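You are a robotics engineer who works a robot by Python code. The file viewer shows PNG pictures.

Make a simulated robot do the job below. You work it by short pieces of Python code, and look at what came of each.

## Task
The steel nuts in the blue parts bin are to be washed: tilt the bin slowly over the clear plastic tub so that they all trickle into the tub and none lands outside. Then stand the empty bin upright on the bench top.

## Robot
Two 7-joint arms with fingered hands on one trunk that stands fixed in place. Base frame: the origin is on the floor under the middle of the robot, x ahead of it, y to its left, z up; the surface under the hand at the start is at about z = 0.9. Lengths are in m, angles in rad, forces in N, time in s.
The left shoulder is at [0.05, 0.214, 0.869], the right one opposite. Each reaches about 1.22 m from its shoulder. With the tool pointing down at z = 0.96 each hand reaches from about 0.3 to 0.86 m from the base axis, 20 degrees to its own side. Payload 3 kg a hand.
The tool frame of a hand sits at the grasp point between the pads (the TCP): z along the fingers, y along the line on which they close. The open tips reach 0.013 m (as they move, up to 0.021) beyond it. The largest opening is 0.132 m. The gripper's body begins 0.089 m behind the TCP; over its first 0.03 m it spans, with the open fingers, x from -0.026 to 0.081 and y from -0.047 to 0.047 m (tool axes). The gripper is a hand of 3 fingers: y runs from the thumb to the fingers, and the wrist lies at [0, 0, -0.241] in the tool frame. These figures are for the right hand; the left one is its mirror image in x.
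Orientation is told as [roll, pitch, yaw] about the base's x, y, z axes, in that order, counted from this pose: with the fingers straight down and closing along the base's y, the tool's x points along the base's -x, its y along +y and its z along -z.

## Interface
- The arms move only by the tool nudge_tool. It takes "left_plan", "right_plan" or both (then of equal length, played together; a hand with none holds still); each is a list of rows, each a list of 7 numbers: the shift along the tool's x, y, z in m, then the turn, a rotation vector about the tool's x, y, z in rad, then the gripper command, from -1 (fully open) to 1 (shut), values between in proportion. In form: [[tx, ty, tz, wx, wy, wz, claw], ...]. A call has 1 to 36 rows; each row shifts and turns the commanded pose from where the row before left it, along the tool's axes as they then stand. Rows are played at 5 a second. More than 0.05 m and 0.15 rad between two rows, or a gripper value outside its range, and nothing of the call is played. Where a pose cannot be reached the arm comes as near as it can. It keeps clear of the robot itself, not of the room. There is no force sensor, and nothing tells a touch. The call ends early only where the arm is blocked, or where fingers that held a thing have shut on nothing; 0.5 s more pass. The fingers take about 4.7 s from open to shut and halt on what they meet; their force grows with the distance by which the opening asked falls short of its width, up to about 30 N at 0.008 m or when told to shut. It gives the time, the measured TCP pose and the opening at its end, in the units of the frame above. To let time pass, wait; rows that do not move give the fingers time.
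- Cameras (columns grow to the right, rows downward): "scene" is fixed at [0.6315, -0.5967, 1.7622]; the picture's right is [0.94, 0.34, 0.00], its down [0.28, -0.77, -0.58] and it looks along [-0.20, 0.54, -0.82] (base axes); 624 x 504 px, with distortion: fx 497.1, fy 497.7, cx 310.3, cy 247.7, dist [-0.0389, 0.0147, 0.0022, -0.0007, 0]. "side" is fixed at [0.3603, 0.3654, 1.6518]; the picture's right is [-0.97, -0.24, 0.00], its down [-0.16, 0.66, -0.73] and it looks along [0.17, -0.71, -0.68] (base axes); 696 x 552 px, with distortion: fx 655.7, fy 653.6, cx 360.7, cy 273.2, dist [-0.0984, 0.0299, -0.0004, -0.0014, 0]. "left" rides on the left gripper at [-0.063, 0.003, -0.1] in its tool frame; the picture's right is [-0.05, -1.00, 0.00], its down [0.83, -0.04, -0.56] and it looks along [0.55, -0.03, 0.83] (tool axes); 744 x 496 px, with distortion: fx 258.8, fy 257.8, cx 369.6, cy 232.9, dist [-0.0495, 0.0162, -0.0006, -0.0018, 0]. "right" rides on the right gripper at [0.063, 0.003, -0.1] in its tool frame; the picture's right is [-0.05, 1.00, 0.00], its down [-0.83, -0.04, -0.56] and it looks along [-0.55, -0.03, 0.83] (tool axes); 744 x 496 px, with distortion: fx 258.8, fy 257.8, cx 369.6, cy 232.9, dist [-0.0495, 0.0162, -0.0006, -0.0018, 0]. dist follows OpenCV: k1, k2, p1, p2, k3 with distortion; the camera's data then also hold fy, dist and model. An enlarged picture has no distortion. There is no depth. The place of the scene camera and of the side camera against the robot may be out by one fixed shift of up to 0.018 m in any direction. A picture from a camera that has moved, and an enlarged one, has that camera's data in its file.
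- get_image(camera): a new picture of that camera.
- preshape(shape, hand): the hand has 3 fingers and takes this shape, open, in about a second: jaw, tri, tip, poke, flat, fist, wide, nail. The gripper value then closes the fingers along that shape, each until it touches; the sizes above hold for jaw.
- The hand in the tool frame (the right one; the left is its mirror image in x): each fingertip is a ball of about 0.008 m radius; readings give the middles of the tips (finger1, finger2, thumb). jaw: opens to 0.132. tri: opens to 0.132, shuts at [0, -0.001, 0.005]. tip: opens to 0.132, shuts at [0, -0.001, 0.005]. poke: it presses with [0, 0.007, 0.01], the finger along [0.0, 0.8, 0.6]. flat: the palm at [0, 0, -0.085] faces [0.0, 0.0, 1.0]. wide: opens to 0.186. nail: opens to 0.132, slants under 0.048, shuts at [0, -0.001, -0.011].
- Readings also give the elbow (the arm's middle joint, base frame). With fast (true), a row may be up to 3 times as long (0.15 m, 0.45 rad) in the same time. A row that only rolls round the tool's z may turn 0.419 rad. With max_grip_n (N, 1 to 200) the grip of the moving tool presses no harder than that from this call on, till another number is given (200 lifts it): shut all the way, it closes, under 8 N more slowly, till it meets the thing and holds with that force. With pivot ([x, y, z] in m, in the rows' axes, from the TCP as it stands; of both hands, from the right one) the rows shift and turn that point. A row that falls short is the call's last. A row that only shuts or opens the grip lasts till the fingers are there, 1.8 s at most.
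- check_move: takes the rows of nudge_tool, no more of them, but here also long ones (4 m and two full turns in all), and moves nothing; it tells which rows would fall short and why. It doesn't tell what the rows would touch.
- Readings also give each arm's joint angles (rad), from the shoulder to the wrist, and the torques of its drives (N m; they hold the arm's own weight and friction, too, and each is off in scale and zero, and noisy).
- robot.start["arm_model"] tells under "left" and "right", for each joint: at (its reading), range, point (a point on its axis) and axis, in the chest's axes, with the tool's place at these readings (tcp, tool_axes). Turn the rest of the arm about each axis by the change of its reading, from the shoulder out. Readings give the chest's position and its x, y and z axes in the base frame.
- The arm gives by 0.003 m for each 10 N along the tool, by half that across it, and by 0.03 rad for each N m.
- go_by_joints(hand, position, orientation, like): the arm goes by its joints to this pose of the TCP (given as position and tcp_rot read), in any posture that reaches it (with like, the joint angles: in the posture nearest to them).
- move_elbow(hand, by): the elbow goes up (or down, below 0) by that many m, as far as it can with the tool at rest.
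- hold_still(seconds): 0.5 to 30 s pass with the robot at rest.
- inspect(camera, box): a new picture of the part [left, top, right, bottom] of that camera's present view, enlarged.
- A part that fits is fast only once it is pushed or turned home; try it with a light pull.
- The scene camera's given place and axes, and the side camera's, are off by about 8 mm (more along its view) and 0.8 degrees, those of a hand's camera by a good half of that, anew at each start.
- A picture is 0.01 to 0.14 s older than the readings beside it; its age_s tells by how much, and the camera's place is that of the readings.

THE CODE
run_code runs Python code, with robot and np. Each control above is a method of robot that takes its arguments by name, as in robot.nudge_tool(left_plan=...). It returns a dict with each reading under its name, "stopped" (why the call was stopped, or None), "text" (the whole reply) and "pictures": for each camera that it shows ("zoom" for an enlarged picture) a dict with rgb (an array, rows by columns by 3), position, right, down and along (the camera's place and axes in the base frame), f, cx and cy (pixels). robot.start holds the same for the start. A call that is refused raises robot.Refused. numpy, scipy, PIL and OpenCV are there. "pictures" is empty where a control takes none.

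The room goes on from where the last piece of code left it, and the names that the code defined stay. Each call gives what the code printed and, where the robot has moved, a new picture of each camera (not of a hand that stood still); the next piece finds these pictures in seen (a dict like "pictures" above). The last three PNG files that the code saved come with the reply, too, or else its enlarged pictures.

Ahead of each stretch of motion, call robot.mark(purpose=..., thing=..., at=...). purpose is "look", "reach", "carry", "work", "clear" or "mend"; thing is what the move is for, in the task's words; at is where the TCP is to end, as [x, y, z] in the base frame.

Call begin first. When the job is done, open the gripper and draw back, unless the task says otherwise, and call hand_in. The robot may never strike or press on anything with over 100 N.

Request:
begin()

```text
The code runs in /workdir/runs/start0.
clock: 0.0
left_position: [0.4347, 0.03, 1.249]
left_tcp_rot: [0.0, -0.001, -0.355]
left_gripper_width: 0.1319
left_shape: jaw
left_fingertips: [[-0.0122, 0.0745, 0.005], [0.0115, 0.0742, 0.0049], [0.0003, -0.075, 0.0042]]
left_joint angles: [-0.508, 0.049, 0.028, 0.248, -0.063, 0.668, 1.689]
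left_joint torques: [-0.72, -12.82, -0.54, -4.37, 0.02, 0.04, -0.04]
left_elbow: [0.2158, 0.1427, 1.51]
right_position: [0.3527, -0.3996, 1.2486]
right_tcp_rot: [0.001, 0.001, -0.355]
right_gripper_width: 0.1318
right_shape: jaw
right_fingertips: [[0.0122, 0.0733, 0.0056], [-0.0121, 0.0732, 0.005], [-0.0005, -0.0751, 0.004]]
right_joint angles: [0.375, -0.019, 0.082, 0.307, -0.178, 0.654, -1.651]
right_joint torques: [1.32, -8.59, -1.81, -4.23, 0.23, -0.01, 0.04]
right_elbow: [0.1274, -0.294, 1.5171]
chest position: [0.0001, 0.0004, 0.9547]
chest axes: [[1.0, 0.0, 0.0], [0.0, 1.0, 0.0], [0.0, 0.0, 1.0]]
at 0 s; pictures: scene, right, left, side
```

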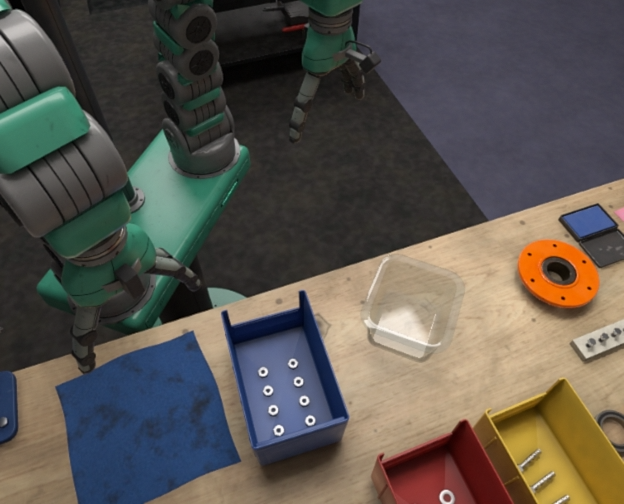

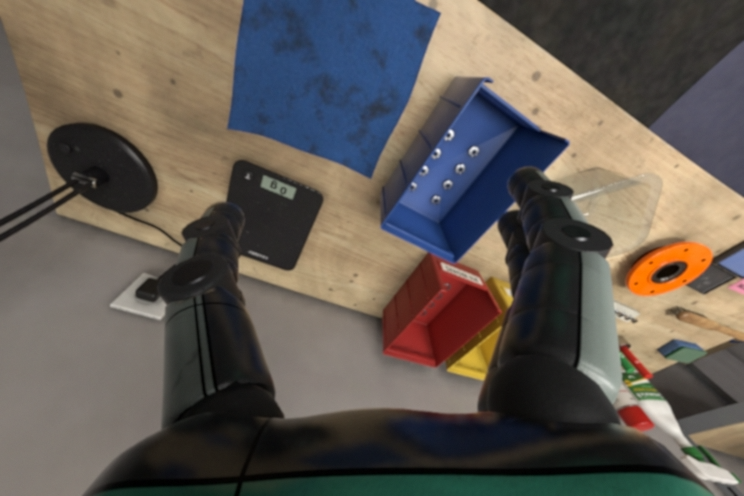

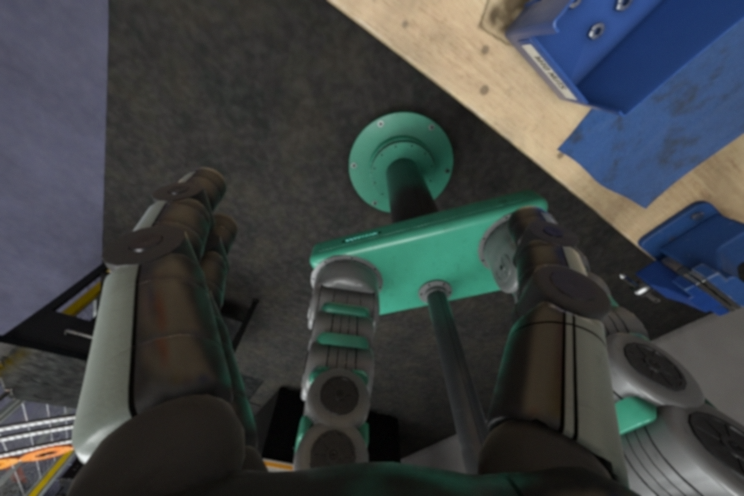

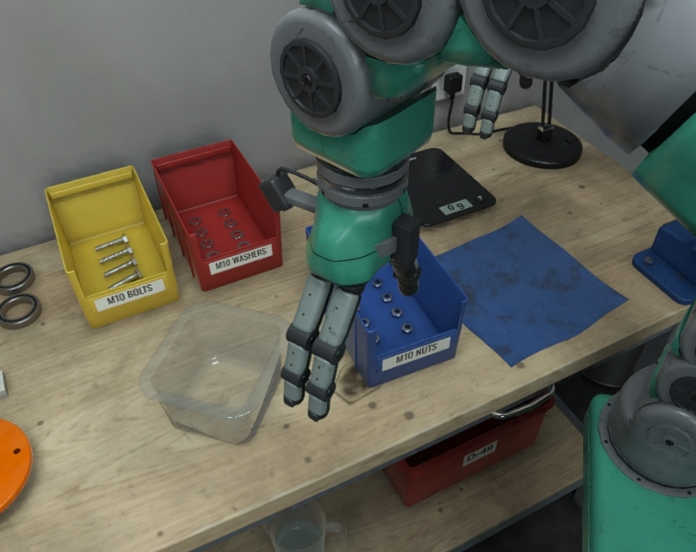

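```python
import pprint
s=robot.start
print({k:(v if k not in('pictures','text') else None) for k,v in s.items()})
for c,p in s['pictures'].items():
    print(c,{k:v for k,v in p.items() if k!='rgb'})
from PIL import Image
Z={}
def zoom(cam,box,name):
    r=robot.inspect(camera=cam,box=box)
    p=r['pictures']['zoom']; Z[name]=p
    Image.fromarray(p['rgb']).save(name+'.png')
    print(name,p['rgb'].shape,{k:v for k,v in p.items() if k!='rgb'})
    return p
zoom('scene',[200,280,380,480],'s_bin')
zoom('scene',[340,235,490,375],'s_tub')
zoom('side',[290,210,490,410],'d_bin')
```

```text
{'stopped': None, 'text': None, 'clock': 0.0, 'left_position': [0.4347, 0.03, 1.249], 'left_tcp_rot': [0.0, -0.001, -0.355], 'left_gripper_width': 0.1319, 'left_shape': 'jaw', 'left_fingertips': [[-0.0122, 0.0745, 0.005], [0.0115, 0.0742, 0.0049], [0.0003, -0.075, 0.0042]], 'left_joint angles': [-0.508, 0.049, 0.028, 0.248, -0.063, 0.668, 1.689], 'left_joint torques': [-0.72, -12.82, -0.54, -4.37, 0.02, 0.04, -0.04], 'left_elbow': [0.2158, 0.1427, 1.51], 'right_position': [0.3527, -0.3996, 1.2486], 'right_tcp_rot': [0.001, 0.001, -0.355], 'right_gripper_width': 0.1318, 'right_shape': 'jaw', 'right_fingertips': [[0.0122, 0.0733, 0.0056], [-0.0121, 0.0732, 0.005], [-0.0005, -0.0751, 0.004]], 'right_joint angles': [0.375, -0.019, 0.082, 0.307, -0.178, 0.654, -1.651], 'right_joint torques': [1.32, -8.59, -1.81, -4.23, 0.23, -0.01, 0.04], 'right_elbow': [0.1274, -0.294, 1.5171], 'chest position': [0.0001, 0.0004, 0.9547], 'chest axes': [[1.0, 0.0, 0.0], [0.0, 1.0, 0.0], [0.0, 0.0, 1.0]], 'pictures': None, 'arm_model': {'left': {'at': [-0.50737, 0.04887, 0.02862, 0.24766, -0.06213, 0.66776, 1.68896], 'range': [[-2.46091, 2.46091], [-0.41888, 0.64577], [-0.62832, 0.62832], [-0.29671, 0.64577], [-2.86234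, 2.86234], [-0.68068, 0.68068], [-3.00197, 3.00197]], 'point': [[0.05, 0.2137, -0.085], [0.0597, 0.2084, 0.1511], [0.0801, 0.1995, 0.3009], [0.2138, 0.1429, 0.5538], [0.275, 0.1116, 0.5855], [0.4353, 0.0296, 0.5358], [0.4353, 0.0296, 0.4758]], 'axis': [[0.0, 0.0, 1.0], [1.4575, 2.6221, 0.0], [-1.7293, 0.9612, 0.2925], [1.911, 3.5067, -0.2258], [-0.8082, 0.4135, -0.4193], [1.3663, 2.6708, -0.0001], [0.0001, 0.0, 1.0]], 'slides': [False, False, False, False, False, False, False], 'tcp': [0.4353, 0.0296, 0.2945], 'tool_axes': [[-0.9378, 0.3473, 0.0001], [0.3473, 0.9378, 0.0], [-0.0001, 0.0, -1.0]]}, 'right': {'at': [0.3749, -0.0185, 0.08238, 0.30718, -0.1782, 0.65467, -1.65108], 'range': [[-2.46091, 2.46091], [-0.41888, 0.64577], [-0.62832, 0.62832], [-0.29671, 0.64577], [-2.86234, 2.86234], [-0.68068, 0.68068], [-3.00197, 3.00197]], 'point': [[0.05, -0.2138, -0.085], [0.0461, -0.2122, 0.1515], [0.036, -0.2149, 0.3025], [0.1254, -0.2952, 0.5614], [0.1889, -0.3247, 0.5904], [0.352, -0.4004, 0.5358], [0.352, -0.4004, 0.4758]], 'axis': [[0.0, 0.0, -1.0], [1.0985, 2.7916, 0.0], [1.8582, -0.7312, 0.1114], [1.4108, 3.6851, 0.6556], [0.8378, -0.3889, 0.3831], [1.263, 2.7212, 0.0003], [0.0, 0.0001, -1.0]], 'slides': [False, False, False, False, False, False, False], 'tcp': [0.352, -0.4004, 0.2945], 'tool_axes': [[-0.9379, 0.3468, 0.0], [0.3468, 0.9379, 0.0001], [0.0, 0.0001, -1.0]]}}}
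scene {'position': array([ 0.6315, -0.5967,  1.7622]), 'right': array([0.9398, 0.3418, 0.    ]), 'down': array([ 0.2792, -0.7678, -0.5767]), 'along': array([-0.1971,  0.542 , -0.817 ]), 'f': 497.1, 'cx': 310.3, 'cy': 247.7, 'fy': 497.7, 'dist': array([-0.0389,  0.0147,  0.0022, -0.0007,  0.    ]), 'model': 'radial', 'age_s': 0.023}
right {'position': array([ 0.2952, -0.3758,  1.349 ]), 'right': array([ 0.396 ,  0.9182, -0.    ]), 'down': array([ 0.763 , -0.3291,  0.5564]), 'along': array([ 0.5109, -0.2204, -0.8309]), 'f': 258.8, 'cx': 369.6, 'cy': 232.9, 'fy': 257.8, 'dist': array([-0.0495,  0.0162, -0.0006, -0.0018,  0.    ]), 'model': 'radial', 'age_s': 0.029}
left {'position': array([0.4952, 0.0102, 1.3473]), 'right': array([-2.990e-01, -9.542e-01,  2.000e-04]), 'down': array([-0.794 ,  0.2488,  0.5546]), 'along': array([-0.5293,  0.1657, -0.8321]), 'f': 258.8, 'cx': 369.6, 'cy': 232.9, 'fy': 257.8, 'dist': array([-0.0495,  0.0162, -0.0006, -0.0018,  0.    ]), 'model': 'radial', 'age_s': 0.037}
side {'position': array([0.3603, 0.3654, 1.6518]), 'right': array([-0.9719, -0.2353,  0.    ]), 'down': array([-0.1601,  0.6611, -0.733 ]), 'along': array([ 0.1725, -0.7124, -0.6802]), 'f': 655.7, 'cx': 360.7, 'cy': 273.2, 'fy': 653.6, 'dist': array([-0.0984,  0.0299, -0.0004, -0.0014,  0.    ]), 'model': 'radial', 'age_s': 0.04}
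s_bin (503, 624, 3) {'position': array([ 0.6315, -0.5967,  1.7622]), 'right': array([0.9398, 0.3418, 0.    ]), 'down': array([ 0.2792, -0.7678, -0.5767]), 'along': array([-0.1971,  0.542 , -0.817 ]), 'f': 1243.1, 'cx': 362.8, 'cy': -80.8, 'age_s': 0.023}
s_tub (503, 624, 3) {'position': array([ 0.6315, -0.5967,  1.7622]), 'right': array([0.9398, 0.3418, 0.    ]), 'down': array([ 0.2792, -0.7678, -0.5767]), 'along': array([-0.1971,  0.542 , -0.817 ]), 'f': 1777.5, 'cx': -64.8, 'cy': 46.1, 'age_s': 0.023}
d_bin (549, 696, 3) {'position': array([0.3603, 0.3654, 1.6518]), 'right': array([-0.9719, -0.2353,  0.    ]), 'down': array([-0.1601,  0.6611, -0.733 ]), 'along': array([ 0.1725, -0.7124, -0.6802]), 'f': 1780.7, 'cx': 267.1, 'cy': 172.9, 'age_s': 0.04}
at 0 s; pictures: s_bin.png, s_tub.png, d_bin.png
```

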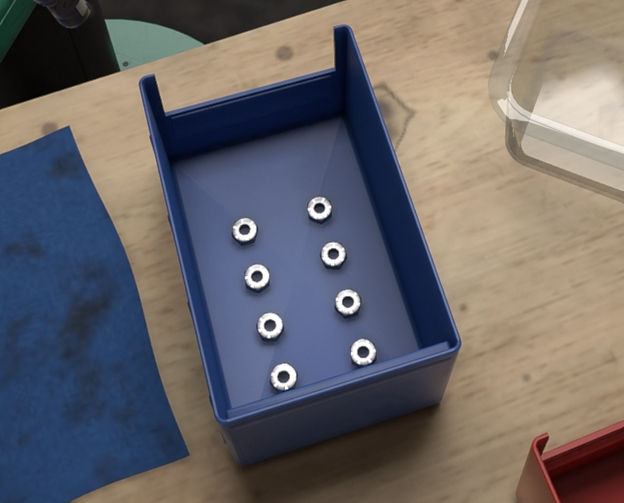

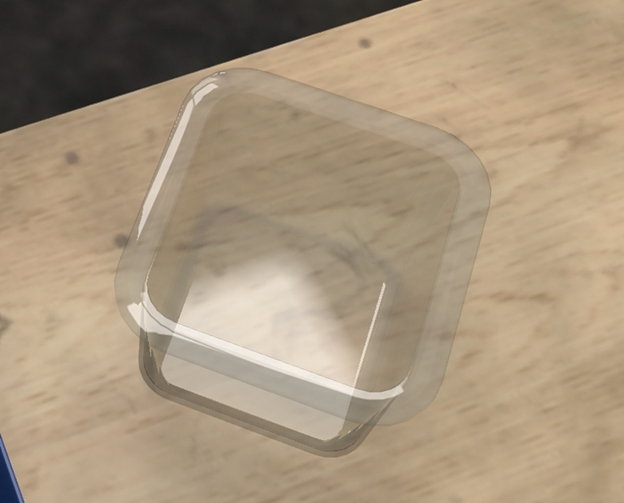

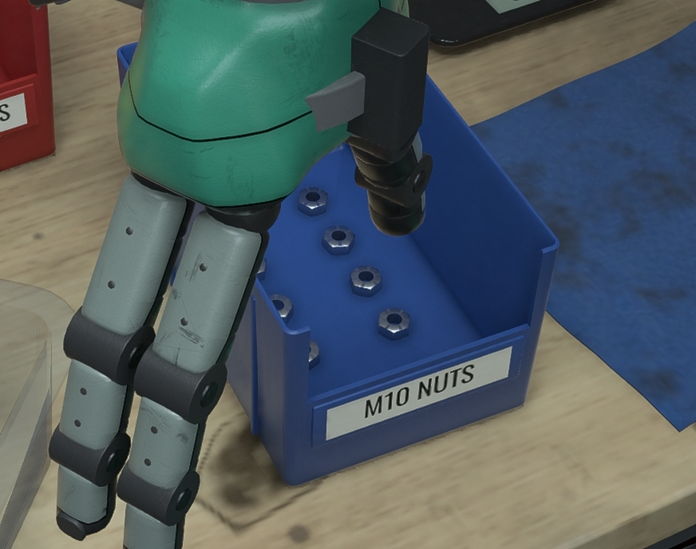

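```python
zoom('right',[370,60,590,280],'r_bin')
zoom('side',[125,290,305,455],'d_tub')
zoom('left',[480,0,744,180],'l_bin')
```

```text
r_bin (500, 744, 3) {'position': array([ 0.2952, -0.3758,  1.349 ]), 'right': array([ 0.396 ,  0.9182, -0.    ]), 'down': array([ 0.763 , -0.3291,  0.5564]), 'along': array([ 0.5109, -0.2204, -0.8309]), 'f': 564.3, 'cx': 120.7, 'cy': 393.2, 'age_s': 0.029}
d_tub (549, 696, 3) {'position': array([0.3603, 0.3654, 1.6518]), 'right': array([-0.9719, -0.2353,  0.    ]), 'down': array([-0.1601,  0.6611, -0.733 ]), 'along': array([ 0.1725, -0.7124, -0.6802]), 'f': 2130.0, 'cx': 828.3, 'cy': -54.9, 'age_s': 0.04}
l_bin (500, 744, 3) {'position': array([0.4952, 0.0102, 1.3473]), 'right': array([-2.990e-01, -9.542e-01,  2.000e-04]), 'down': array([-0.794 ,  0.2488,  0.5546]), 'along': array([-0.5293,  0.1657, -0.8321]), 'f': 684.4, 'cx': -289.6, 'cy': 642.3, 'age_s': 0.037}
at 0 s; pictures: r_bin.png, d_tub.png, l_bin.png
```

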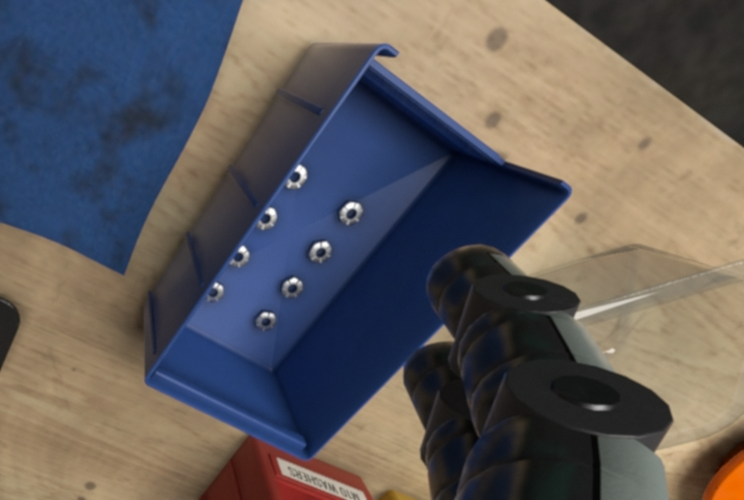

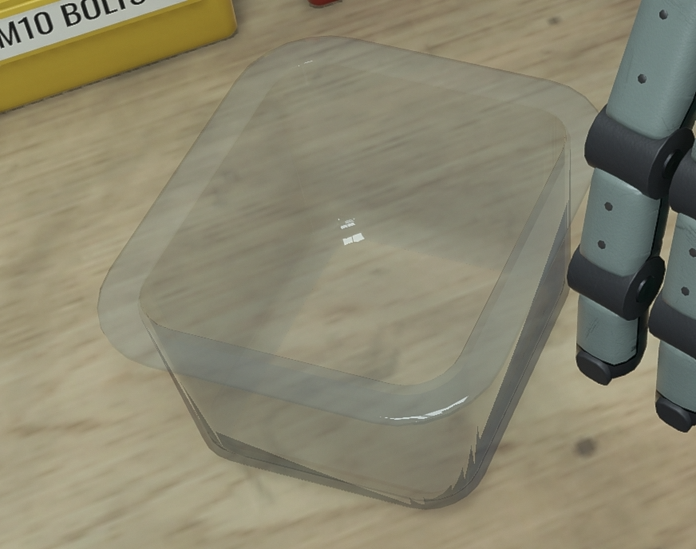

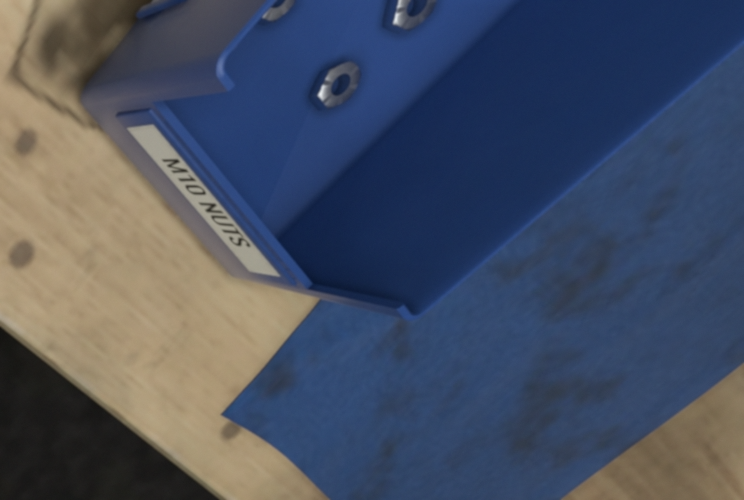

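```python
import cv2
from scipy.spatial.transform import Rotation as Rot
from scipy.optimize import least_squares
def camR(p): return np.array([p['right'],p['down'],p['along']]).T
def ray(p,uv):
    fy=p.get('fy',p['f'])
    if 'dist' in p:
        K=np.array([[p['f'],0,p['cx']],[0,fy,p['cy']],[0,0,1]])
        x,y=cv2.undistortPoints(np.array([[uv]],float),K,np.array(p['dist']))[0,0]
    else: x,y=(uv[0]-p['cx'])/p['f'],(uv[1]-p['cy'])/fy
    d=camR(p)@np.array([x,y,1]); return np.array(p['position']),d/np.linalg.norm(d)
def proj(p,X):
    X=np.atleast_2d(X); c=(X-p['position'])@camR(p)
    x,y=c[:,0]/c[:,2],c[:,1]/c[:,2]
    if 'dist' in p:
        k1,k2,p1,p2,k3=p['dist']; r2=x*x+y*y; f=1+k1*r2+k2*r2*r2
        x,y=x*f+2*p1*x*y+p2*(r2+2*x*x),y*f+p1*(r2+2*y*y)+2*p2*x*y
    return np.c_[p['f']*x+p['cx'],p.get('fy',p['f'])*y+p['cy']]
def tri(obs):
    A=np.zeros((3,3));b=np.zeros(3)
    for p,uv in obs:
        o,d=ray(p,uv);M=np.eye(3)-np.outer(d,d);A+=M;b+=M@o
    X=np.linalg.solve(A,b)
    return X,[np.round(np.linalg.norm(np.cross(X-ray(p,uv)[0],ray(p,uv)[1]))*1000,1) for p,uv in obs]
def onz(p,uv,z):
    o,d=ray(p,uv);return o+d*(z-o[2])/d[2]
F={'A':{'s_bin':(143,79),'d_bin':(556,243),'r_bin':(383,46),'l_bin':(414,318)},
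'B':{'s_bin':(348,27),'d_bin':(289,333),'r_bin':(569,188),'l_bin':(220,68)},
'C':{'s_bin':(221,424),'r_bin':(147,380)},
'D':{'s_bin':(459,346),'r_bin':(308,457),'d_bin':(120,48)},
'n1':{'s_bin':(245,230),'r_bin':(296,176),'d_bin':(394,319),'l_bin':(340,84)},
'n2':{'s_bin':(257,276),'r_bin':(266,217),'d_bin':(366,277),'l_bin':(415,5)},
'n3':{'s_bin':(270,325),'r_bin':(239,256),'d_bin':(338,236)},
'n4':{'s_bin':(283,376),'r_bin':(214,292),'d_bin':(312,198)},
'n5':{'s_bin':(319,208),'r_bin':(350,212)},
'n6':{'s_bin':(333,254),'r_bin':(320,251)},
'n7':{'s_bin':(347,302),'r_bin':(291,286)},
'n8':{'s_bin':(363,351),'r_bin':(265,320)},
'lipA':{'s_bin':(165,113),'d_bin':(529,325),'l_bin':(310,284)},
'lipB':{'s_bin':(335,69),'d_bin':(310,397),'l_bin':(160,102),'r_bin':(503,161)},
'knot1':{'s_bin':(284,53),'r_bin':(498,39),'l_bin':(21,254)},
'knot2':{'d_bin':(299,533),'r_bin':(492,120),'l_bin':(26,141)},
}
np.set_printoptions(precision=4,suppress=True,linewidth=150)
for k,o in F.items():
    print(k,*tri([(Z[c],uv) for c,uv in o.items()]))
```

```text
A [ 0.3607 -0.2704  1.024 ] [np.float64(8.5), np.float64(8.2), np.float64(8.2), np.float64(4.5)]
B [ 0.4747 -0.1837  1.0201] [np.float64(8.5), np.float64(9.8), np.float64(9.4), np.float64(3.6)]
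C [ 0.498  -0.4518  1.0077] [np.float64(8.3), np.float64(8.3)]
D [ 0.614  -0.3657  1.0218] [np.float64(8.9), np.float64(12.0), np.float64(10.5)]
n1 [ 0.4422 -0.305   0.9098] [np.float64(10.0), np.float64(10.5), np.float64(9.1), np.float64(2.9)]
n2 [ 0.4637 -0.3334  0.9093] [np.float64(9.7), np.float64(10.6), np.float64(9.4), np.float64(2.5)]
n3 [ 0.4857 -0.3624  0.911 ] [np.float64(9.6), np.float64(11.5), np.float64(9.1)]
n4 [ 0.5075 -0.3907  0.9104] [np.float64(9.9), np.float64(11.4), np.float64(9.4)]
n5 [ 0.4826 -0.2692  0.8998] [np.float64(8.3), np.float64(8.3)]
n6 [ 0.5047 -0.2976  0.8989] [np.float64(8.5), np.float64(8.5)]
n7 [ 0.5263 -0.3263  0.897 ] [np.float64(8.3), np.float64(8.3)]
n8 [ 0.5486 -0.3547  0.8972] [np.float64(7.9), np.float64(7.9)]
lipA [ 0.3685 -0.2702  0.9634] [np.float64(4.6), np.float64(7.2), np.float64(6.0)]
lipB [ 0.4667 -0.1909  0.9676] [np.float64(8.9), np.float64(8.7), np.float64(4.1), np.float64(9.0)]
knot1 [ 0.4084 -0.153   0.8916] [np.float64(9.4), np.float64(8.8), np.float64(1.7)]
knot2 [ 0.4645 -0.1558  0.9043] [np.float64(7.3), np.float64(6.4), np.float64(2.5)]
at 0 s; pictures: none, as the robot has not moved
```

```python
R0=np.diag([-1.,1,-1])
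def toolR(rpy): return Rot.from_euler('xyz',rpy).as_matrix()@R0
def tips(s,h): return np.array(s[h+'_position'])+np.array(s[h+'_fingertips'])@toolR(s[h+'_tcp_rot']).T
from PIL import ImageDraw
def draw(p,pts,name,r=None,lines=None,scale=1):
    im=Image.fromarray(p['rgb']); im=im.resize((im.width*scale,im.height*scale),Image.LANCZOS); d=ImageDraw.Draw(im)
    for X in pts:
        u,v=(proj(p,X)[0]+.5)*scale-.5
        rr=3 if r is None else scale*r*p['f']/((X-p['position'])@p['along'])
        d.ellipse([u-rr,v-rr,u+rr,v+rr],outline='red')
    for L in lines or []:
        uv=(proj(p,np.array(L))+.5)*scale-.5; d.line([tuple(a) for a in uv],fill='yellow')
    if name: im.save(name+'.png')
    return im
T=np.vstack([tips(s,'left'),tips(s,'right')]);print(T)
ims=[]
for cam,box,n in [('scene',[270,60,390,160],'s_lt'),('scene',[55,250,215,390],'s_rt'),('side',[270,260,440,430],'d_lt'),('side',[440,50,560,150],'d_rt')]:
    zoom(cam,box,n); ims.append(draw(Z[n],T,None,r=0.008)); print(n,proj(Z[n],T))
W=Image.new('RGB',(1400,1100))
for i,im in enumerate(ims): W.paste(im,((i%2)*700,(i//2)*550))
W.save('tips.png')
draw(s['pictures']['right'],T[3:],'rt',r=.008,scale=2);draw(s['pictures']['left'],T[:3],'lt',r=.008,scale=2)
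```

```text
[[ 0.472   0.0956  1.244 ]
 [ 0.4497  0.1036  1.2441]
 [ 0.4084 -0.0402  1.2448]
 [ 0.3667 -0.3266  1.2431]
 [ 0.3895 -0.3352  1.2437]
 [ 0.3271 -0.4702  1.2445]]
s_lt (503, 624, 3) {'position': array([ 0.6315, -0.5967,  1.7622]), 'right': array([0.9398, 0.3418, 0.    ]), 'down': array([ 0.2792, -0.7678, -0.5767]), 'along': array([-0.1971,  0.542 , -0.817 ]), 'f': 2467.0, 'cx': 213.1, 'cy': 938.8, 'age_s': 0.023}
s_lt [[ 471.0025  114.7851]
 [ 414.6209   86.8486]
 [ 150.4591  324.9234]
 [-406.9863 1010.4542]
 [-342.3934 1062.1847]
 [-873.2781 1459.5026]]
s_rt (503, 624, 3) {'position': array([ 0.6315, -0.5967,  1.7622]), 'right': array([0.9398, 0.3418, 0.    ]), 'down': array([ 0.2792, -0.7678, -0.5767]), 'along': array([-0.1971,  0.542 , -0.817 ]), 'f': 1771.2, 'cx': 941.0, 'cy': -7.2, 'age_s': 0.023}
s_rt [[1126.1629 -598.8073]
 [1085.6834 -618.8645]
 [ 896.0265 -447.937 ]
 [ 495.8047   44.2446]
 [ 542.1796   81.3849]
 [ 161.0272  366.6421]]
d_lt (549, 696, 3) {'position': array([0.3603, 0.3654, 1.6518]), 'right': array([-0.9719, -0.2353,  0.    ]), 'down': array([-0.1601,  0.6611, -0.733 ]), 'along': array([ 0.1725, -0.7124, -0.6802]), 'f': 2096.7, 'cx': 366.0, 'cy': 42.3, 'age_s': 0.04}
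d_lt [[ 172.4842  482.6243]
 [ 255.3569  529.8221]
 [ 544.0055  124.4086]
 [ 791.192  -389.3032]
 [ 732.0465 -410.0385]
 [ 919.8757 -559.0822]]
d_rt (549, 696, 3) {'position': array([0.3603, 0.3654, 1.6518]), 'right': array([-0.9719, -0.2353,  0.    ]), 'down': array([-0.1601,  0.6611, -0.733 ]), 'along': array([ 0.1725, -0.7124, -0.6802]), 'f': 3449.3, 'cx': -397.5, 'cy': 1202.4, 'age_s': 0.04}
d_rt [[-715.8546 1926.7815]
 [-579.5199 2004.427 ]
 [-104.6616 1337.4775]
 [ 301.9871  492.3657]
 [ 204.6864  458.2539]
 [ 513.6859  213.0607]]
at 0 s; pictures: tips.png, rt.png, lt.png
```

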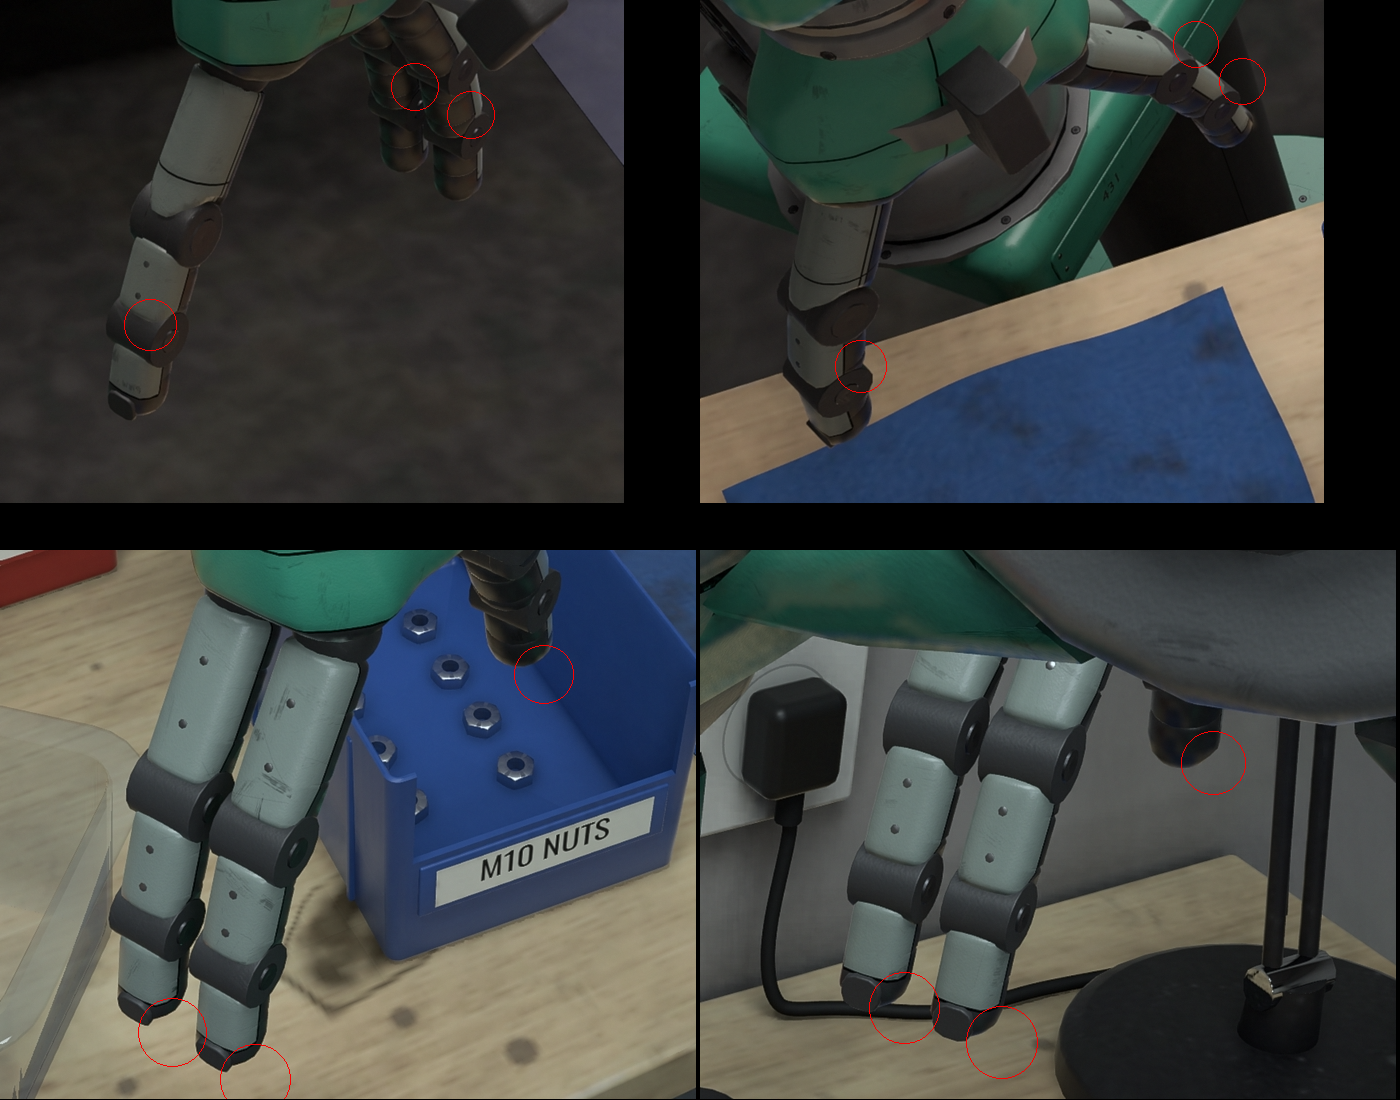

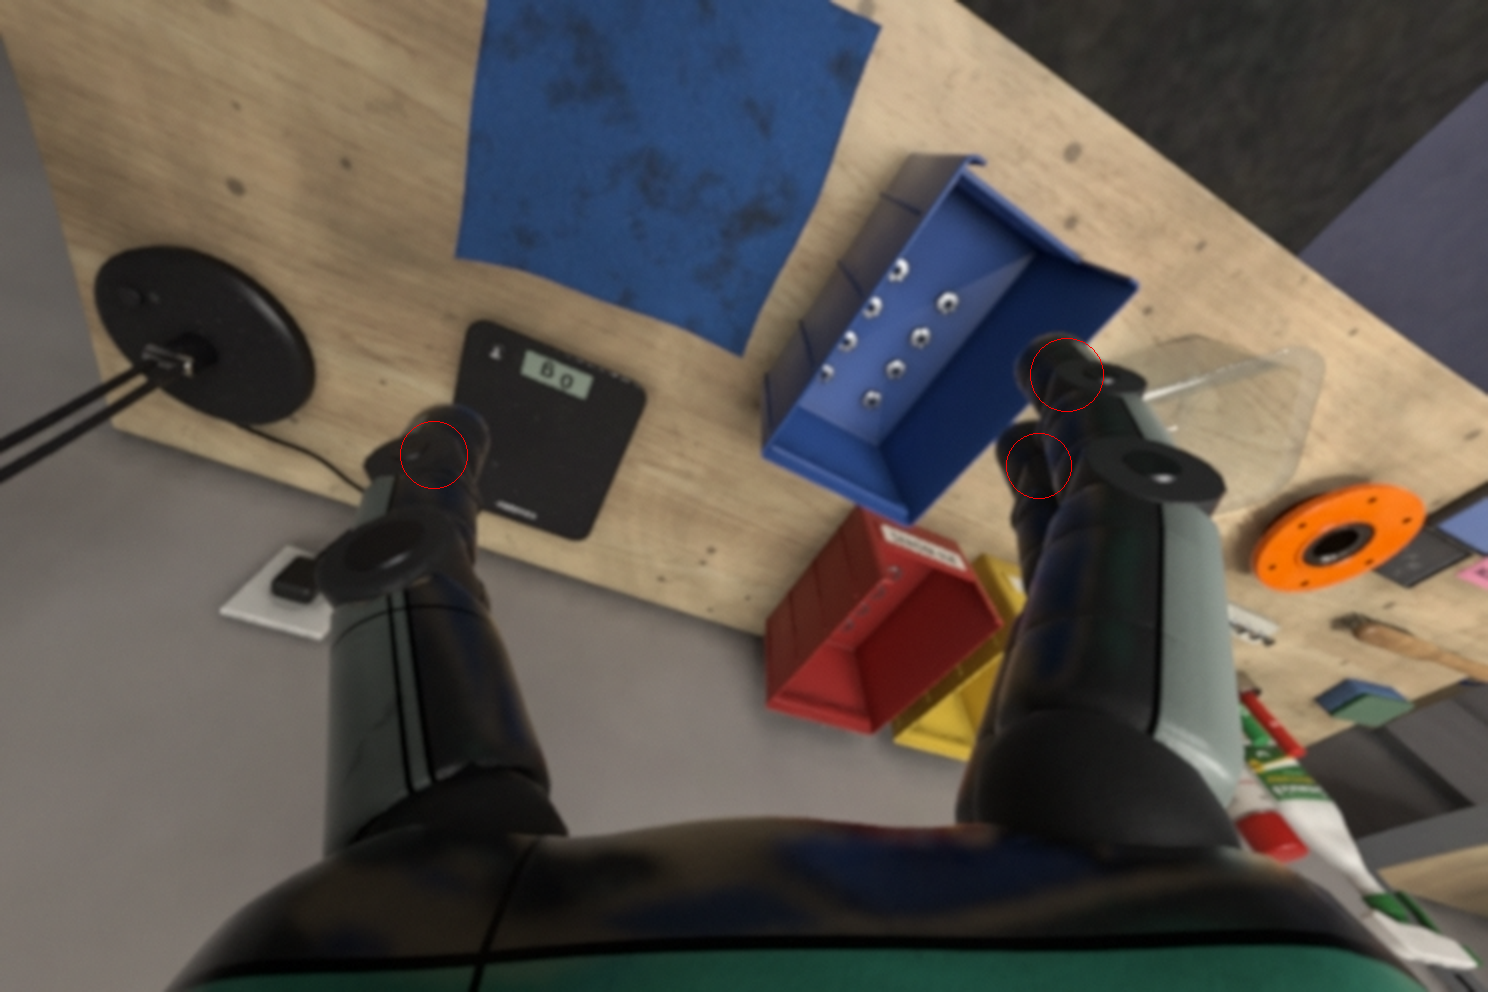

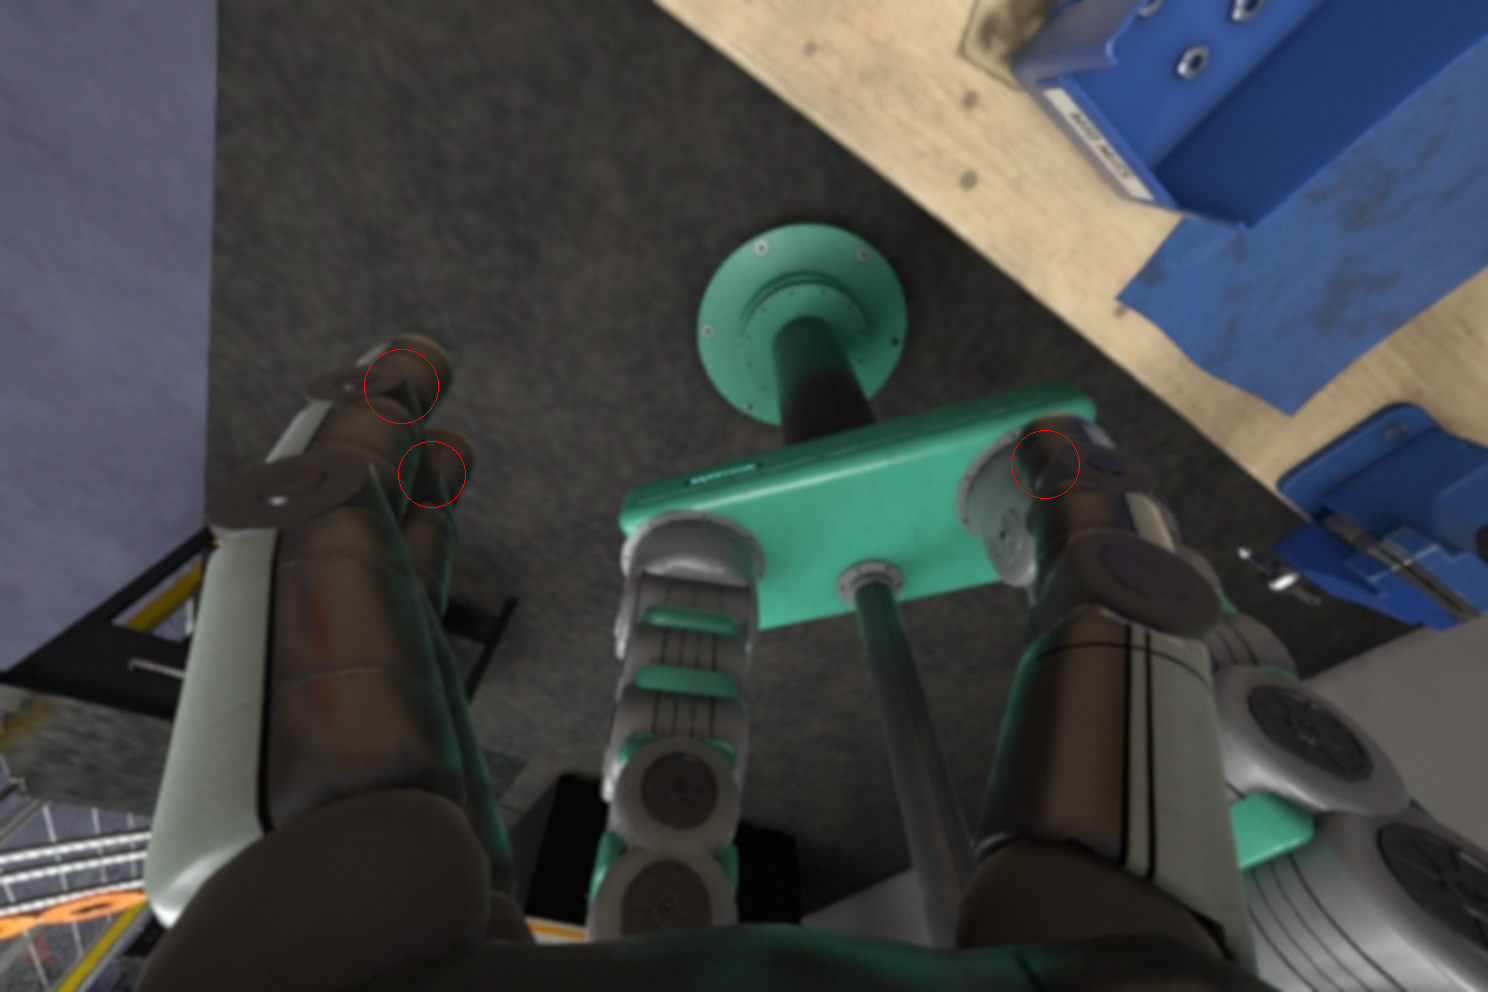

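```python
for c in ['scene','side','left','right']: Z[c]=s['pictures'][c]
def camof(n): return n if n in('scene','side','left','right') else {'s':'scene','d':'side','l':'left','r':'right'}[n[0]]
h=lambda u,v:((u+.5)/2-.5,(v+.5)/2-.5)
F.update({'c1':{'s_bin':(68,126),'right':h(880,28),'l_bin':(222,413),'d_bin':(681,431)},
'c2':{'s_bin':(188,455),'r_bin':(124,274)},
'c3':{'right':h(456,257),'side':(521,215)},
'c4':{'scene':(56,386),'left':h(1293,415),'side':(628,299)},
'fl':{'scene':(559,269),'right':h(1339,540)},
'knot3':{'s_bin':(51,127),'right':h(866,6),'l_bin':(231,431)},
})
K=[('s_lt',(458,176),0),('s_lt',(403,149),1),('s_lt',(139,389),2),('s_rt',(528,122),4),('s_rt',(142,416),5),
('d_lt',(150,437),0),('d_lt',(230,482),1),('d_lt',(516,87),2),('d_rt',(266,452),3),('d_rt',(174,423),4),('d_rt',(484,184),5)]
cams=['scene','side','left','right']
def corr(p,x):
    q=dict(p);R=camR(p);q['position']=p['position']+R@x[:3];R=R@Rot.from_rotvec(x[3:]).as_matrix()
    q['right'],q['down'],q['along']=R.T;return q
names=list(F)
def res(x):
    C=dict(zip(cams,x[:24].reshape(4,6)));P=x[24:].reshape(-1,3);r=[]
    for c in cams:
        st,sr=((.012,.012) if c in('scene','side') else (.003,.006))
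        r+=list(C[c][:3]/st)+list(C[c][3:]/sr)
    for n,X in zip(names,P):
        for c,uv in F[n].items():
            p=corr(Z[c],C[camof(c)]);sg=.7*Z[c]['f']/Z[camof(c)]['f']
            r+=list((proj(p,X)[0]-uv)/sg)
    for c,uv,i in K:
        p=corr(Z[c],C[camof(c)]);sg=1.2*Z[c]['f']/Z[camof(c)]['f']
        r+=list((proj(p,T[i])[0]-uv)/sg)
    zz=[P[names.index(n)][2] for n in['knot1','knot2','knot3','c1','c2','c3','c4']];r+=list((np.array(zz)-np.mean(zz))/.002)
    zz=[P[names.index('n%d'%i)][2] for i in range(1,9)];r+=list((np.array(zz)-np.mean(zz))/.001)
    return np.array(r)
x0=np.r_[np.zeros(24),np.ravel([tri([(Z[c],uv) for c,uv in F[n].items()])[0] for n in names])]
o=least_squares(res,x0,loss='soft_l1');C=dict(zip(cams,o.x[:24].reshape(4,6)));P=dict(zip(names,o.x[24:].reshape(-1,3)))
print(np.sqrt(np.mean(o.fun**2)),np.abs(o.fun).max());pprint.pprint(C);pprint.pprint(P)
def cz(n): return corr(Z[n],C[camof(n)])
for a,b in['AB','CD','AC','BD']: print(a,b,np.linalg.norm(P[a]-P[b]),np.degrees(np.arctan2(*(P[b]-P[a])[[1,0]])))
```

```text
0.45866698101003395 2.660870647864727
{'left': array([-0.0023,  0.0008, -0.0007, -0.0057, -0.0022,  0.001 ]),
 'right': array([-0.0019,  0.0041, -0.008 , -0.0037,  0.0044,  0.0008]),
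 'scene': array([ 0.0013, -0.0122, -0.0005,  0.008 ,  0.005 , -0.0092]),
 'side': array([ 0.0048,  0.0098, -0.0049, -0.0001,  0.0023, -0.0003])}
{'A': array([ 0.3586, -0.2605,  1.0267]),
 'B': array([ 0.4726, -0.1733,  1.0259]),
 'C': array([ 0.498 , -0.4438,  1.0241]),
 'D': array([ 0.6116, -0.3556,  1.0269]),
 'c1': array([ 0.2789, -0.263 ,  0.9022]),
 'c2': array([ 0.4645, -0.4459,  0.9035]),
 'c3': array([ 0.286 , -0.6314,  0.9034]),
 'c4': array([ 0.1014, -0.4478,  0.9043]),
 'fl': array([0.9204, 0.1025, 0.9392]),
 'knot1': array([ 0.4096, -0.1447,  0.9034]),
 'knot2': array([ 0.462 , -0.1505,  0.9028]),
 'knot3': array([ 0.2651, -0.2688,  0.9029]),
 'lipA': array([ 0.366 , -0.2555,  0.9711]),
 'lipB': array([ 0.4643, -0.1805,  0.9732]),
 'n1': array([ 0.4401, -0.295 ,  0.9142]),
 'n2': array([ 0.4614, -0.3233,  0.914 ]),
 'n3': array([ 0.4837, -0.3519,  0.9141]),
 'n4': array([ 0.5054, -0.3802,  0.914 ]),
 'n5': array([ 0.4839, -0.2617,  0.914 ]),
 'n6': array([ 0.5058, -0.29  ,  0.914 ]),
 'n7': array([ 0.5269, -0.3188,  0.9139]),
 'n8': array([ 0.5491, -0.3468,  0.914 ])}
A B 0.14355394983647032 37.423008238786466
C D 0.14383179253958486 37.79634461376604
A C 0.23025380576704096 -52.737661479926885
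B D 0.22930319937132182 -52.67619305180864
at 0 s; pictures: none, as the robot has not moved
```

```python
rimS=[(250,69),(330,95),(400,120),(450,139),(480,163),(491,195),(475,265),(455,345),(440,395),(415,420),(385,424),(300,396),(200,360),(140,335),(118,310),(115,285),(140,212),(170,135),(190,90),(215,70)]
rimD=[(330,37),(430,55),(550,80),(585,97),(290,42),(255,62),(200,141),(150,215),(110,275),(98,312),(110,345),(145,366),(250,393),(370,421),(420,423),(465,407),(490,380),(535,295),(580,200)]
inS=[(240,92),(330,124),(430,160),(459,190),(440,275),(415,365),(380,391),(260,350),(170,316),(147,280),(175,195),(205,112)]
inD=[(320,62),(430,84),(540,107),(568,135),(530,215),(490,300),(455,365),(420,384),(300,362),(170,329),(141,302),(200,200),(270,90)]
def sd(xy,c,th,a,b,r):
    q=np.abs((xy-c)@np.array([[np.cos(th),-np.sin(th)],[np.sin(th),np.cos(th)]]))-np.array([a-r,b-r])
    return np.linalg.norm(np.maximum(q,0),axis=1)+np.minimum(q.max(1),0)-r
def fit(S,D):
    def f(x):
        xy=np.array([onz(cz('s_tub'),u,x[2])[:2] for u in S]+[onz(cz('d_tub'),u,x[2])[:2] for u in D])
        return sd(xy,x[:2],*x[3:])*1000
    o=least_squares(f,[.65,-.1,.98,0,.08,.08,.02]);print(o.x,np.std(o.fun));return o.x
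tubO=fit(rimS,rimD);tubI=fit(inS,inD)
for u in [(145,380),(165,398),(325,455),(358,445)]: print(onz(cz('s_tub'),u,.905))
for u in [(215,453),(420,507),(470,490),(568,290)]: print(onz(cz('d_tub'),u,.905))
print('red/yellow')
for a,b in [((380,456),(277,207)),((466,420),(193,236)),((487,410),(166,241)),((565,379),(68,271))]:
    print(tri([(cz('scene'),a),(cz('side'),b)]))
for u in [(152,160),(233,140),(45,188),(133,165)]: print(onz(cz('side'),u,1.026))
print('bench edge',[onz(cz('scene'),u,.902) for u in[(100,346),(300,285),(490,221),(620,180)]])
print('wall',[onz(cz('side'),u,.902) for u in[(0,253),(50,240),(520,108)]])
print('lamp',onz(cz('side'),(543,143),.92),'scale',onz(cz('side'),(495,203),.92))
zoom('side',[130,120,310,300],'d_red');zoom('side',[30,150,200,335],'d_yel');zoom('scene',[215,285,325,365],'s_front')
```

```text
[ 0.6573 -0.1099  1.0003 -0.036   0.0804  0.0867  0.033 ] 0.9783439906200702
[ 0.6569 -0.1104  1.0013 -0.0358  0.0655  0.0701  0.0182] 1.317746602144891
[ 0.6011 -0.1666  0.905 ]
[ 0.6139 -0.1728  0.905 ]
[ 0.6999 -0.1744  0.905 ]
[ 0.7147 -0.1631  0.905 ]
[ 0.7109 -0.0495  0.905 ]
[ 0.6204 -0.0454  0.905 ]
[ 0.6038 -0.0575  0.905 ]
[ 0.5978 -0.1624  0.905 ]
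red/yellow
(array([ 0.6703, -0.3915,  1.0292]), [np.float64(0.2), np.float64(0.2)])
(array([ 0.7745, -0.2985,  1.0258]), [np.float64(2.7), np.float64(2.7)])
(array([ 0.8032, -0.2735,  1.0302]), [np.float64(0.3), np.float64(0.3)])
(array([ 0.9124, -0.1816,  1.0285]), [np.float64(0.2), np.float64(0.2)])
[ 0.9288 -0.474   1.026 ]
[ 0.815  -0.5673  1.026 ]
[ 1.0672 -0.3568  1.026 ]
[ 0.954  -0.4523  1.026 ]
bench edge [array([ 0.1293, -0.3528,  0.902 ]), array([ 0.4342, -0.095 ,  0.902 ]), array([0.7757, 0.2132, 0.902 ]), array([1.0594, 0.4592, 0.902 ])]
wall [array([ 1.1743, -0.3078,  0.902 ]), array([ 1.1052, -0.3611,  0.902 ]), array([ 0.3107, -1.0495,  0.902 ])]
lamp [ 0.2558 -0.8736  0.92  ] scale [ 0.3377 -0.6345  0.92  ]
d_red (549, 696, 3) {'position': array([0.3603, 0.3654, 1.6518]), 'right': array([-0.9719, -0.2353,  0.    ]), 'down': array([-0.1601,  0.6611, -0.733 ]), 'along': array([ 0.1725, -0.7124, -0.6802]), 'f': 1963.1, 'cx': 774.4, 'cy': 467.4, 'age_s': 0.04}
d_yel (549, 696, 3) {'position': array([0.3603, 0.3654, 1.6518]), 'right': array([-0.9719, -0.2353,  0.    ]), 'down': array([-0.1601,  0.6611, -0.733 ]), 'along': array([ 0.1725, -0.7124, -0.6802]), 'f': 1892.5, 'cx': 1070.4, 'cy': 365.6, 'age_s': 0.04}
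s_front (503, 624, 3) {'position': array([ 0.6315, -0.5967,  1.7622]), 'right': array([0.9398, 0.3418, 0.    ]), 'down': array([ 0.2792, -0.7678, -0.5767]), 'along': array([-0.1971,  0.542 , -0.817 ]), 'f': 2813.9, 'cx': 540.3, 'cy': -185.9, 'age_s': 0.023}
at 0 s; pictures: d_red.png, d_yel.png, s_front.png
```

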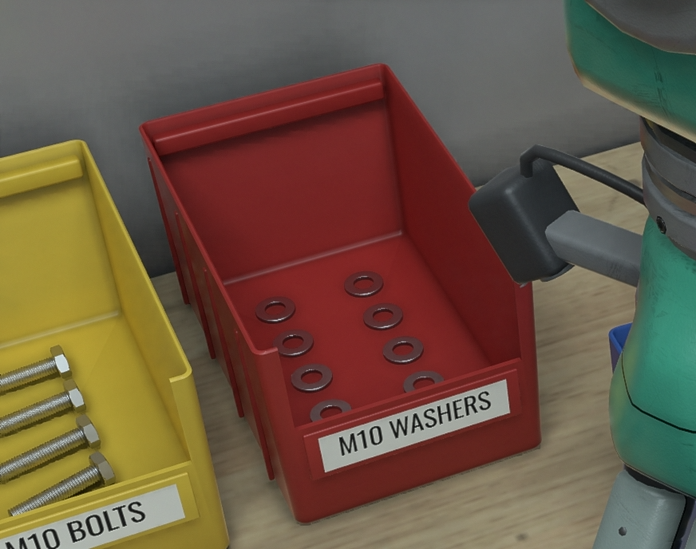

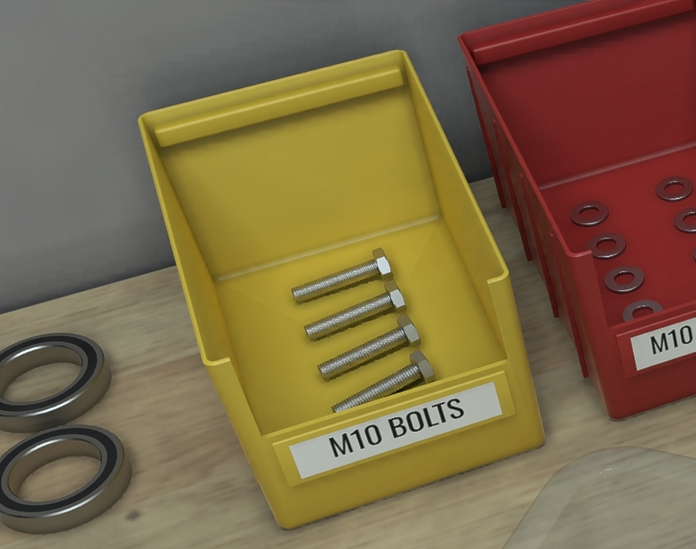

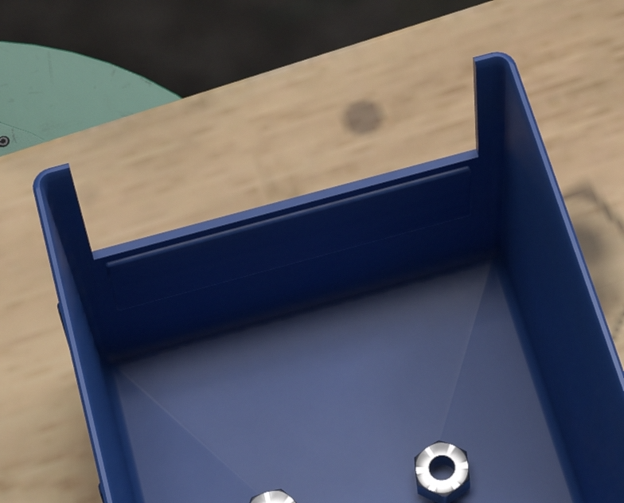

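```python
AM=s['arm_model'];CH=np.array(s['chest position'])
def fk(hd,q):
    m=AM[hd];R=np.eye(3);t=np.zeros(3);pts=[];ax=[]
    for i in range(7):
        p=np.array(m['point'][i]);a=np.array(m['axis'][i])
        pts.append(R@p+t+CH);ax.append(R@a)
        Ri=Rot.from_rotvec(a*(q[i]-m['at'][i])).as_matrix()
        t=t+R@(p-Ri@p);R=R@Ri
    return R@np.array(m['tcp'])+t+CH,R@np.array(m['tool_axes']).T,np.array(pts),np.array(ax)
SC=np.array([1,3,2,4,1,3,1.])
def ik(hd,p,R,q0,it=60):
    q=np.array(q0,float);lo,hi=np.array(AM[hd]['range']).T
    for k in range(it):
        pp,RR,pts,ax=fk(hd,q)
        e=np.r_[p-pp,.3*Rot.from_matrix(R@RR.T).as_rotvec()]
        if np.linalg.norm(e)<3e-4:break
        J=np.vstack([np.cross(ax,pp-pts).T,.3*ax.T])/SC
        free=np.ones(7)
        for _ in range(3):
            Jf=J*free;dq=Jf.T@np.linalg.solve(Jf@Jf.T+1e-4*np.eye(6),e)
            bad=((q<=lo+1e-6)&(dq<0))|((q>=hi-1e-6)&(dq>0))
            if not bad.any():break
            free[bad]=0
        dq*=min(1,.3/max(1e-9,np.abs(dq).max()));q=np.clip(q+dq/SC,lo,hi)
    return q,np.linalg.norm(e)
rz=lambda a:Rot.from_euler('z',a,degrees=True).as_matrix()
ry=lambda a:Rot.from_euler('y',a,degrees=True).as_matrix()
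BC=np.mean([P[k] for k in 'ABCD'],0);BC[2]=.902;BYAW=127.35;RB0=rz(BYAW)  # bin frame: x to its front, z up
print(BC,{k:np.round(RB0.T@(P[k]-BC),4) for k in ['A','B','C','D','lipA','lipB','n1','n4','n5','n8']})
TUB=np.array([.657,-.110,1.001])
def grasp(xg,beta,flip,hg=.108):
    Rg=ry(-beta)@(np.diag([-1.,1,-1]) if flip else np.diag([1.,-1,-1]))
    return np.array([xg,0,hg]),Rg
def pourpose(al,psi,th,zc=1.02):
    R=rz(al)@ry(th)@rz(-psi)
    c=np.array([.113,.070*np.sign(psi),.10])
    return np.r_[TUB[:2],zc]-R@c,R
for hd,flip in [('right',0),('right',1),('left',0)]:
  pg,Rg=grasp(0,15,flip)
  q0=np.array(AM[hd]['at']);
  if flip:q0[6]+=np.pi
  qg,e=ik(hd,BC+RB0@pg,RB0@Rg,q0);print(hd,flip,'grasp',qg,round(e,4))
  for psi in(40,-40):
    for al in range(60,300,20):
        q=qg;last=None
        for th in range(0,146,5):
            a=BYAW+psi+(al-BYAW-psi)*min(1,th/60)
            pb,Rb=pourpose(a,psi,th,1.025+max(0,90-th)/90*.1);q,e=ik(hd,pb+Rb@pg,Rb@Rg,q)
            if e>.002:break
            if th<=130: keep=(q.copy(),fk(hd,q)[2])
            last=th
        print(' psi',psi,'al',al,'max',last,np.round(keep[0],2),'wrist',np.round(keep[1][5],2),'elb',np.round(keep[1][3],2))
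```

```text
[ 0.4852 -0.3083  0.902 ] {'A': array([0.1148, 0.0717, 0.1247]), 'B': array([ 0.115 , -0.0719,  0.1239]), 'C': array([-0.1154,  0.072 ,  0.1221]), 'D': array([-0.1143, -0.0718,  0.1249]), 'lipA': array([0.1143, 0.0627, 0.0691]), 'lipB': array([ 0.1143, -0.0609,  0.0712]), 'n1': array([0.0379, 0.0277, 0.0122]), 'n4': array([-0.0695,  0.0275,  0.012 ]), 'n5': array([ 0.0379, -0.0273,  0.012 ]), 'n8': array([-0.0694, -0.0275,  0.012 ])}
right 0 grasp [ 0.2868  0.166   0.0263  0.3186  0.103   0.5282 -0.9685] 0.0
Traceback (most recent call last):
  File "code7", line 53, in <module>
    print(' psi',psi,'al',al,'max',last,np.round(keep[0],2),'wrist',np.round(keep[1][5],2),'elb',np.round(keep[1][3],2))
                                                 ^^^^
NameError: name 'keep' is not defined
at 0 s; pictures: none, as the robot has not moved
```

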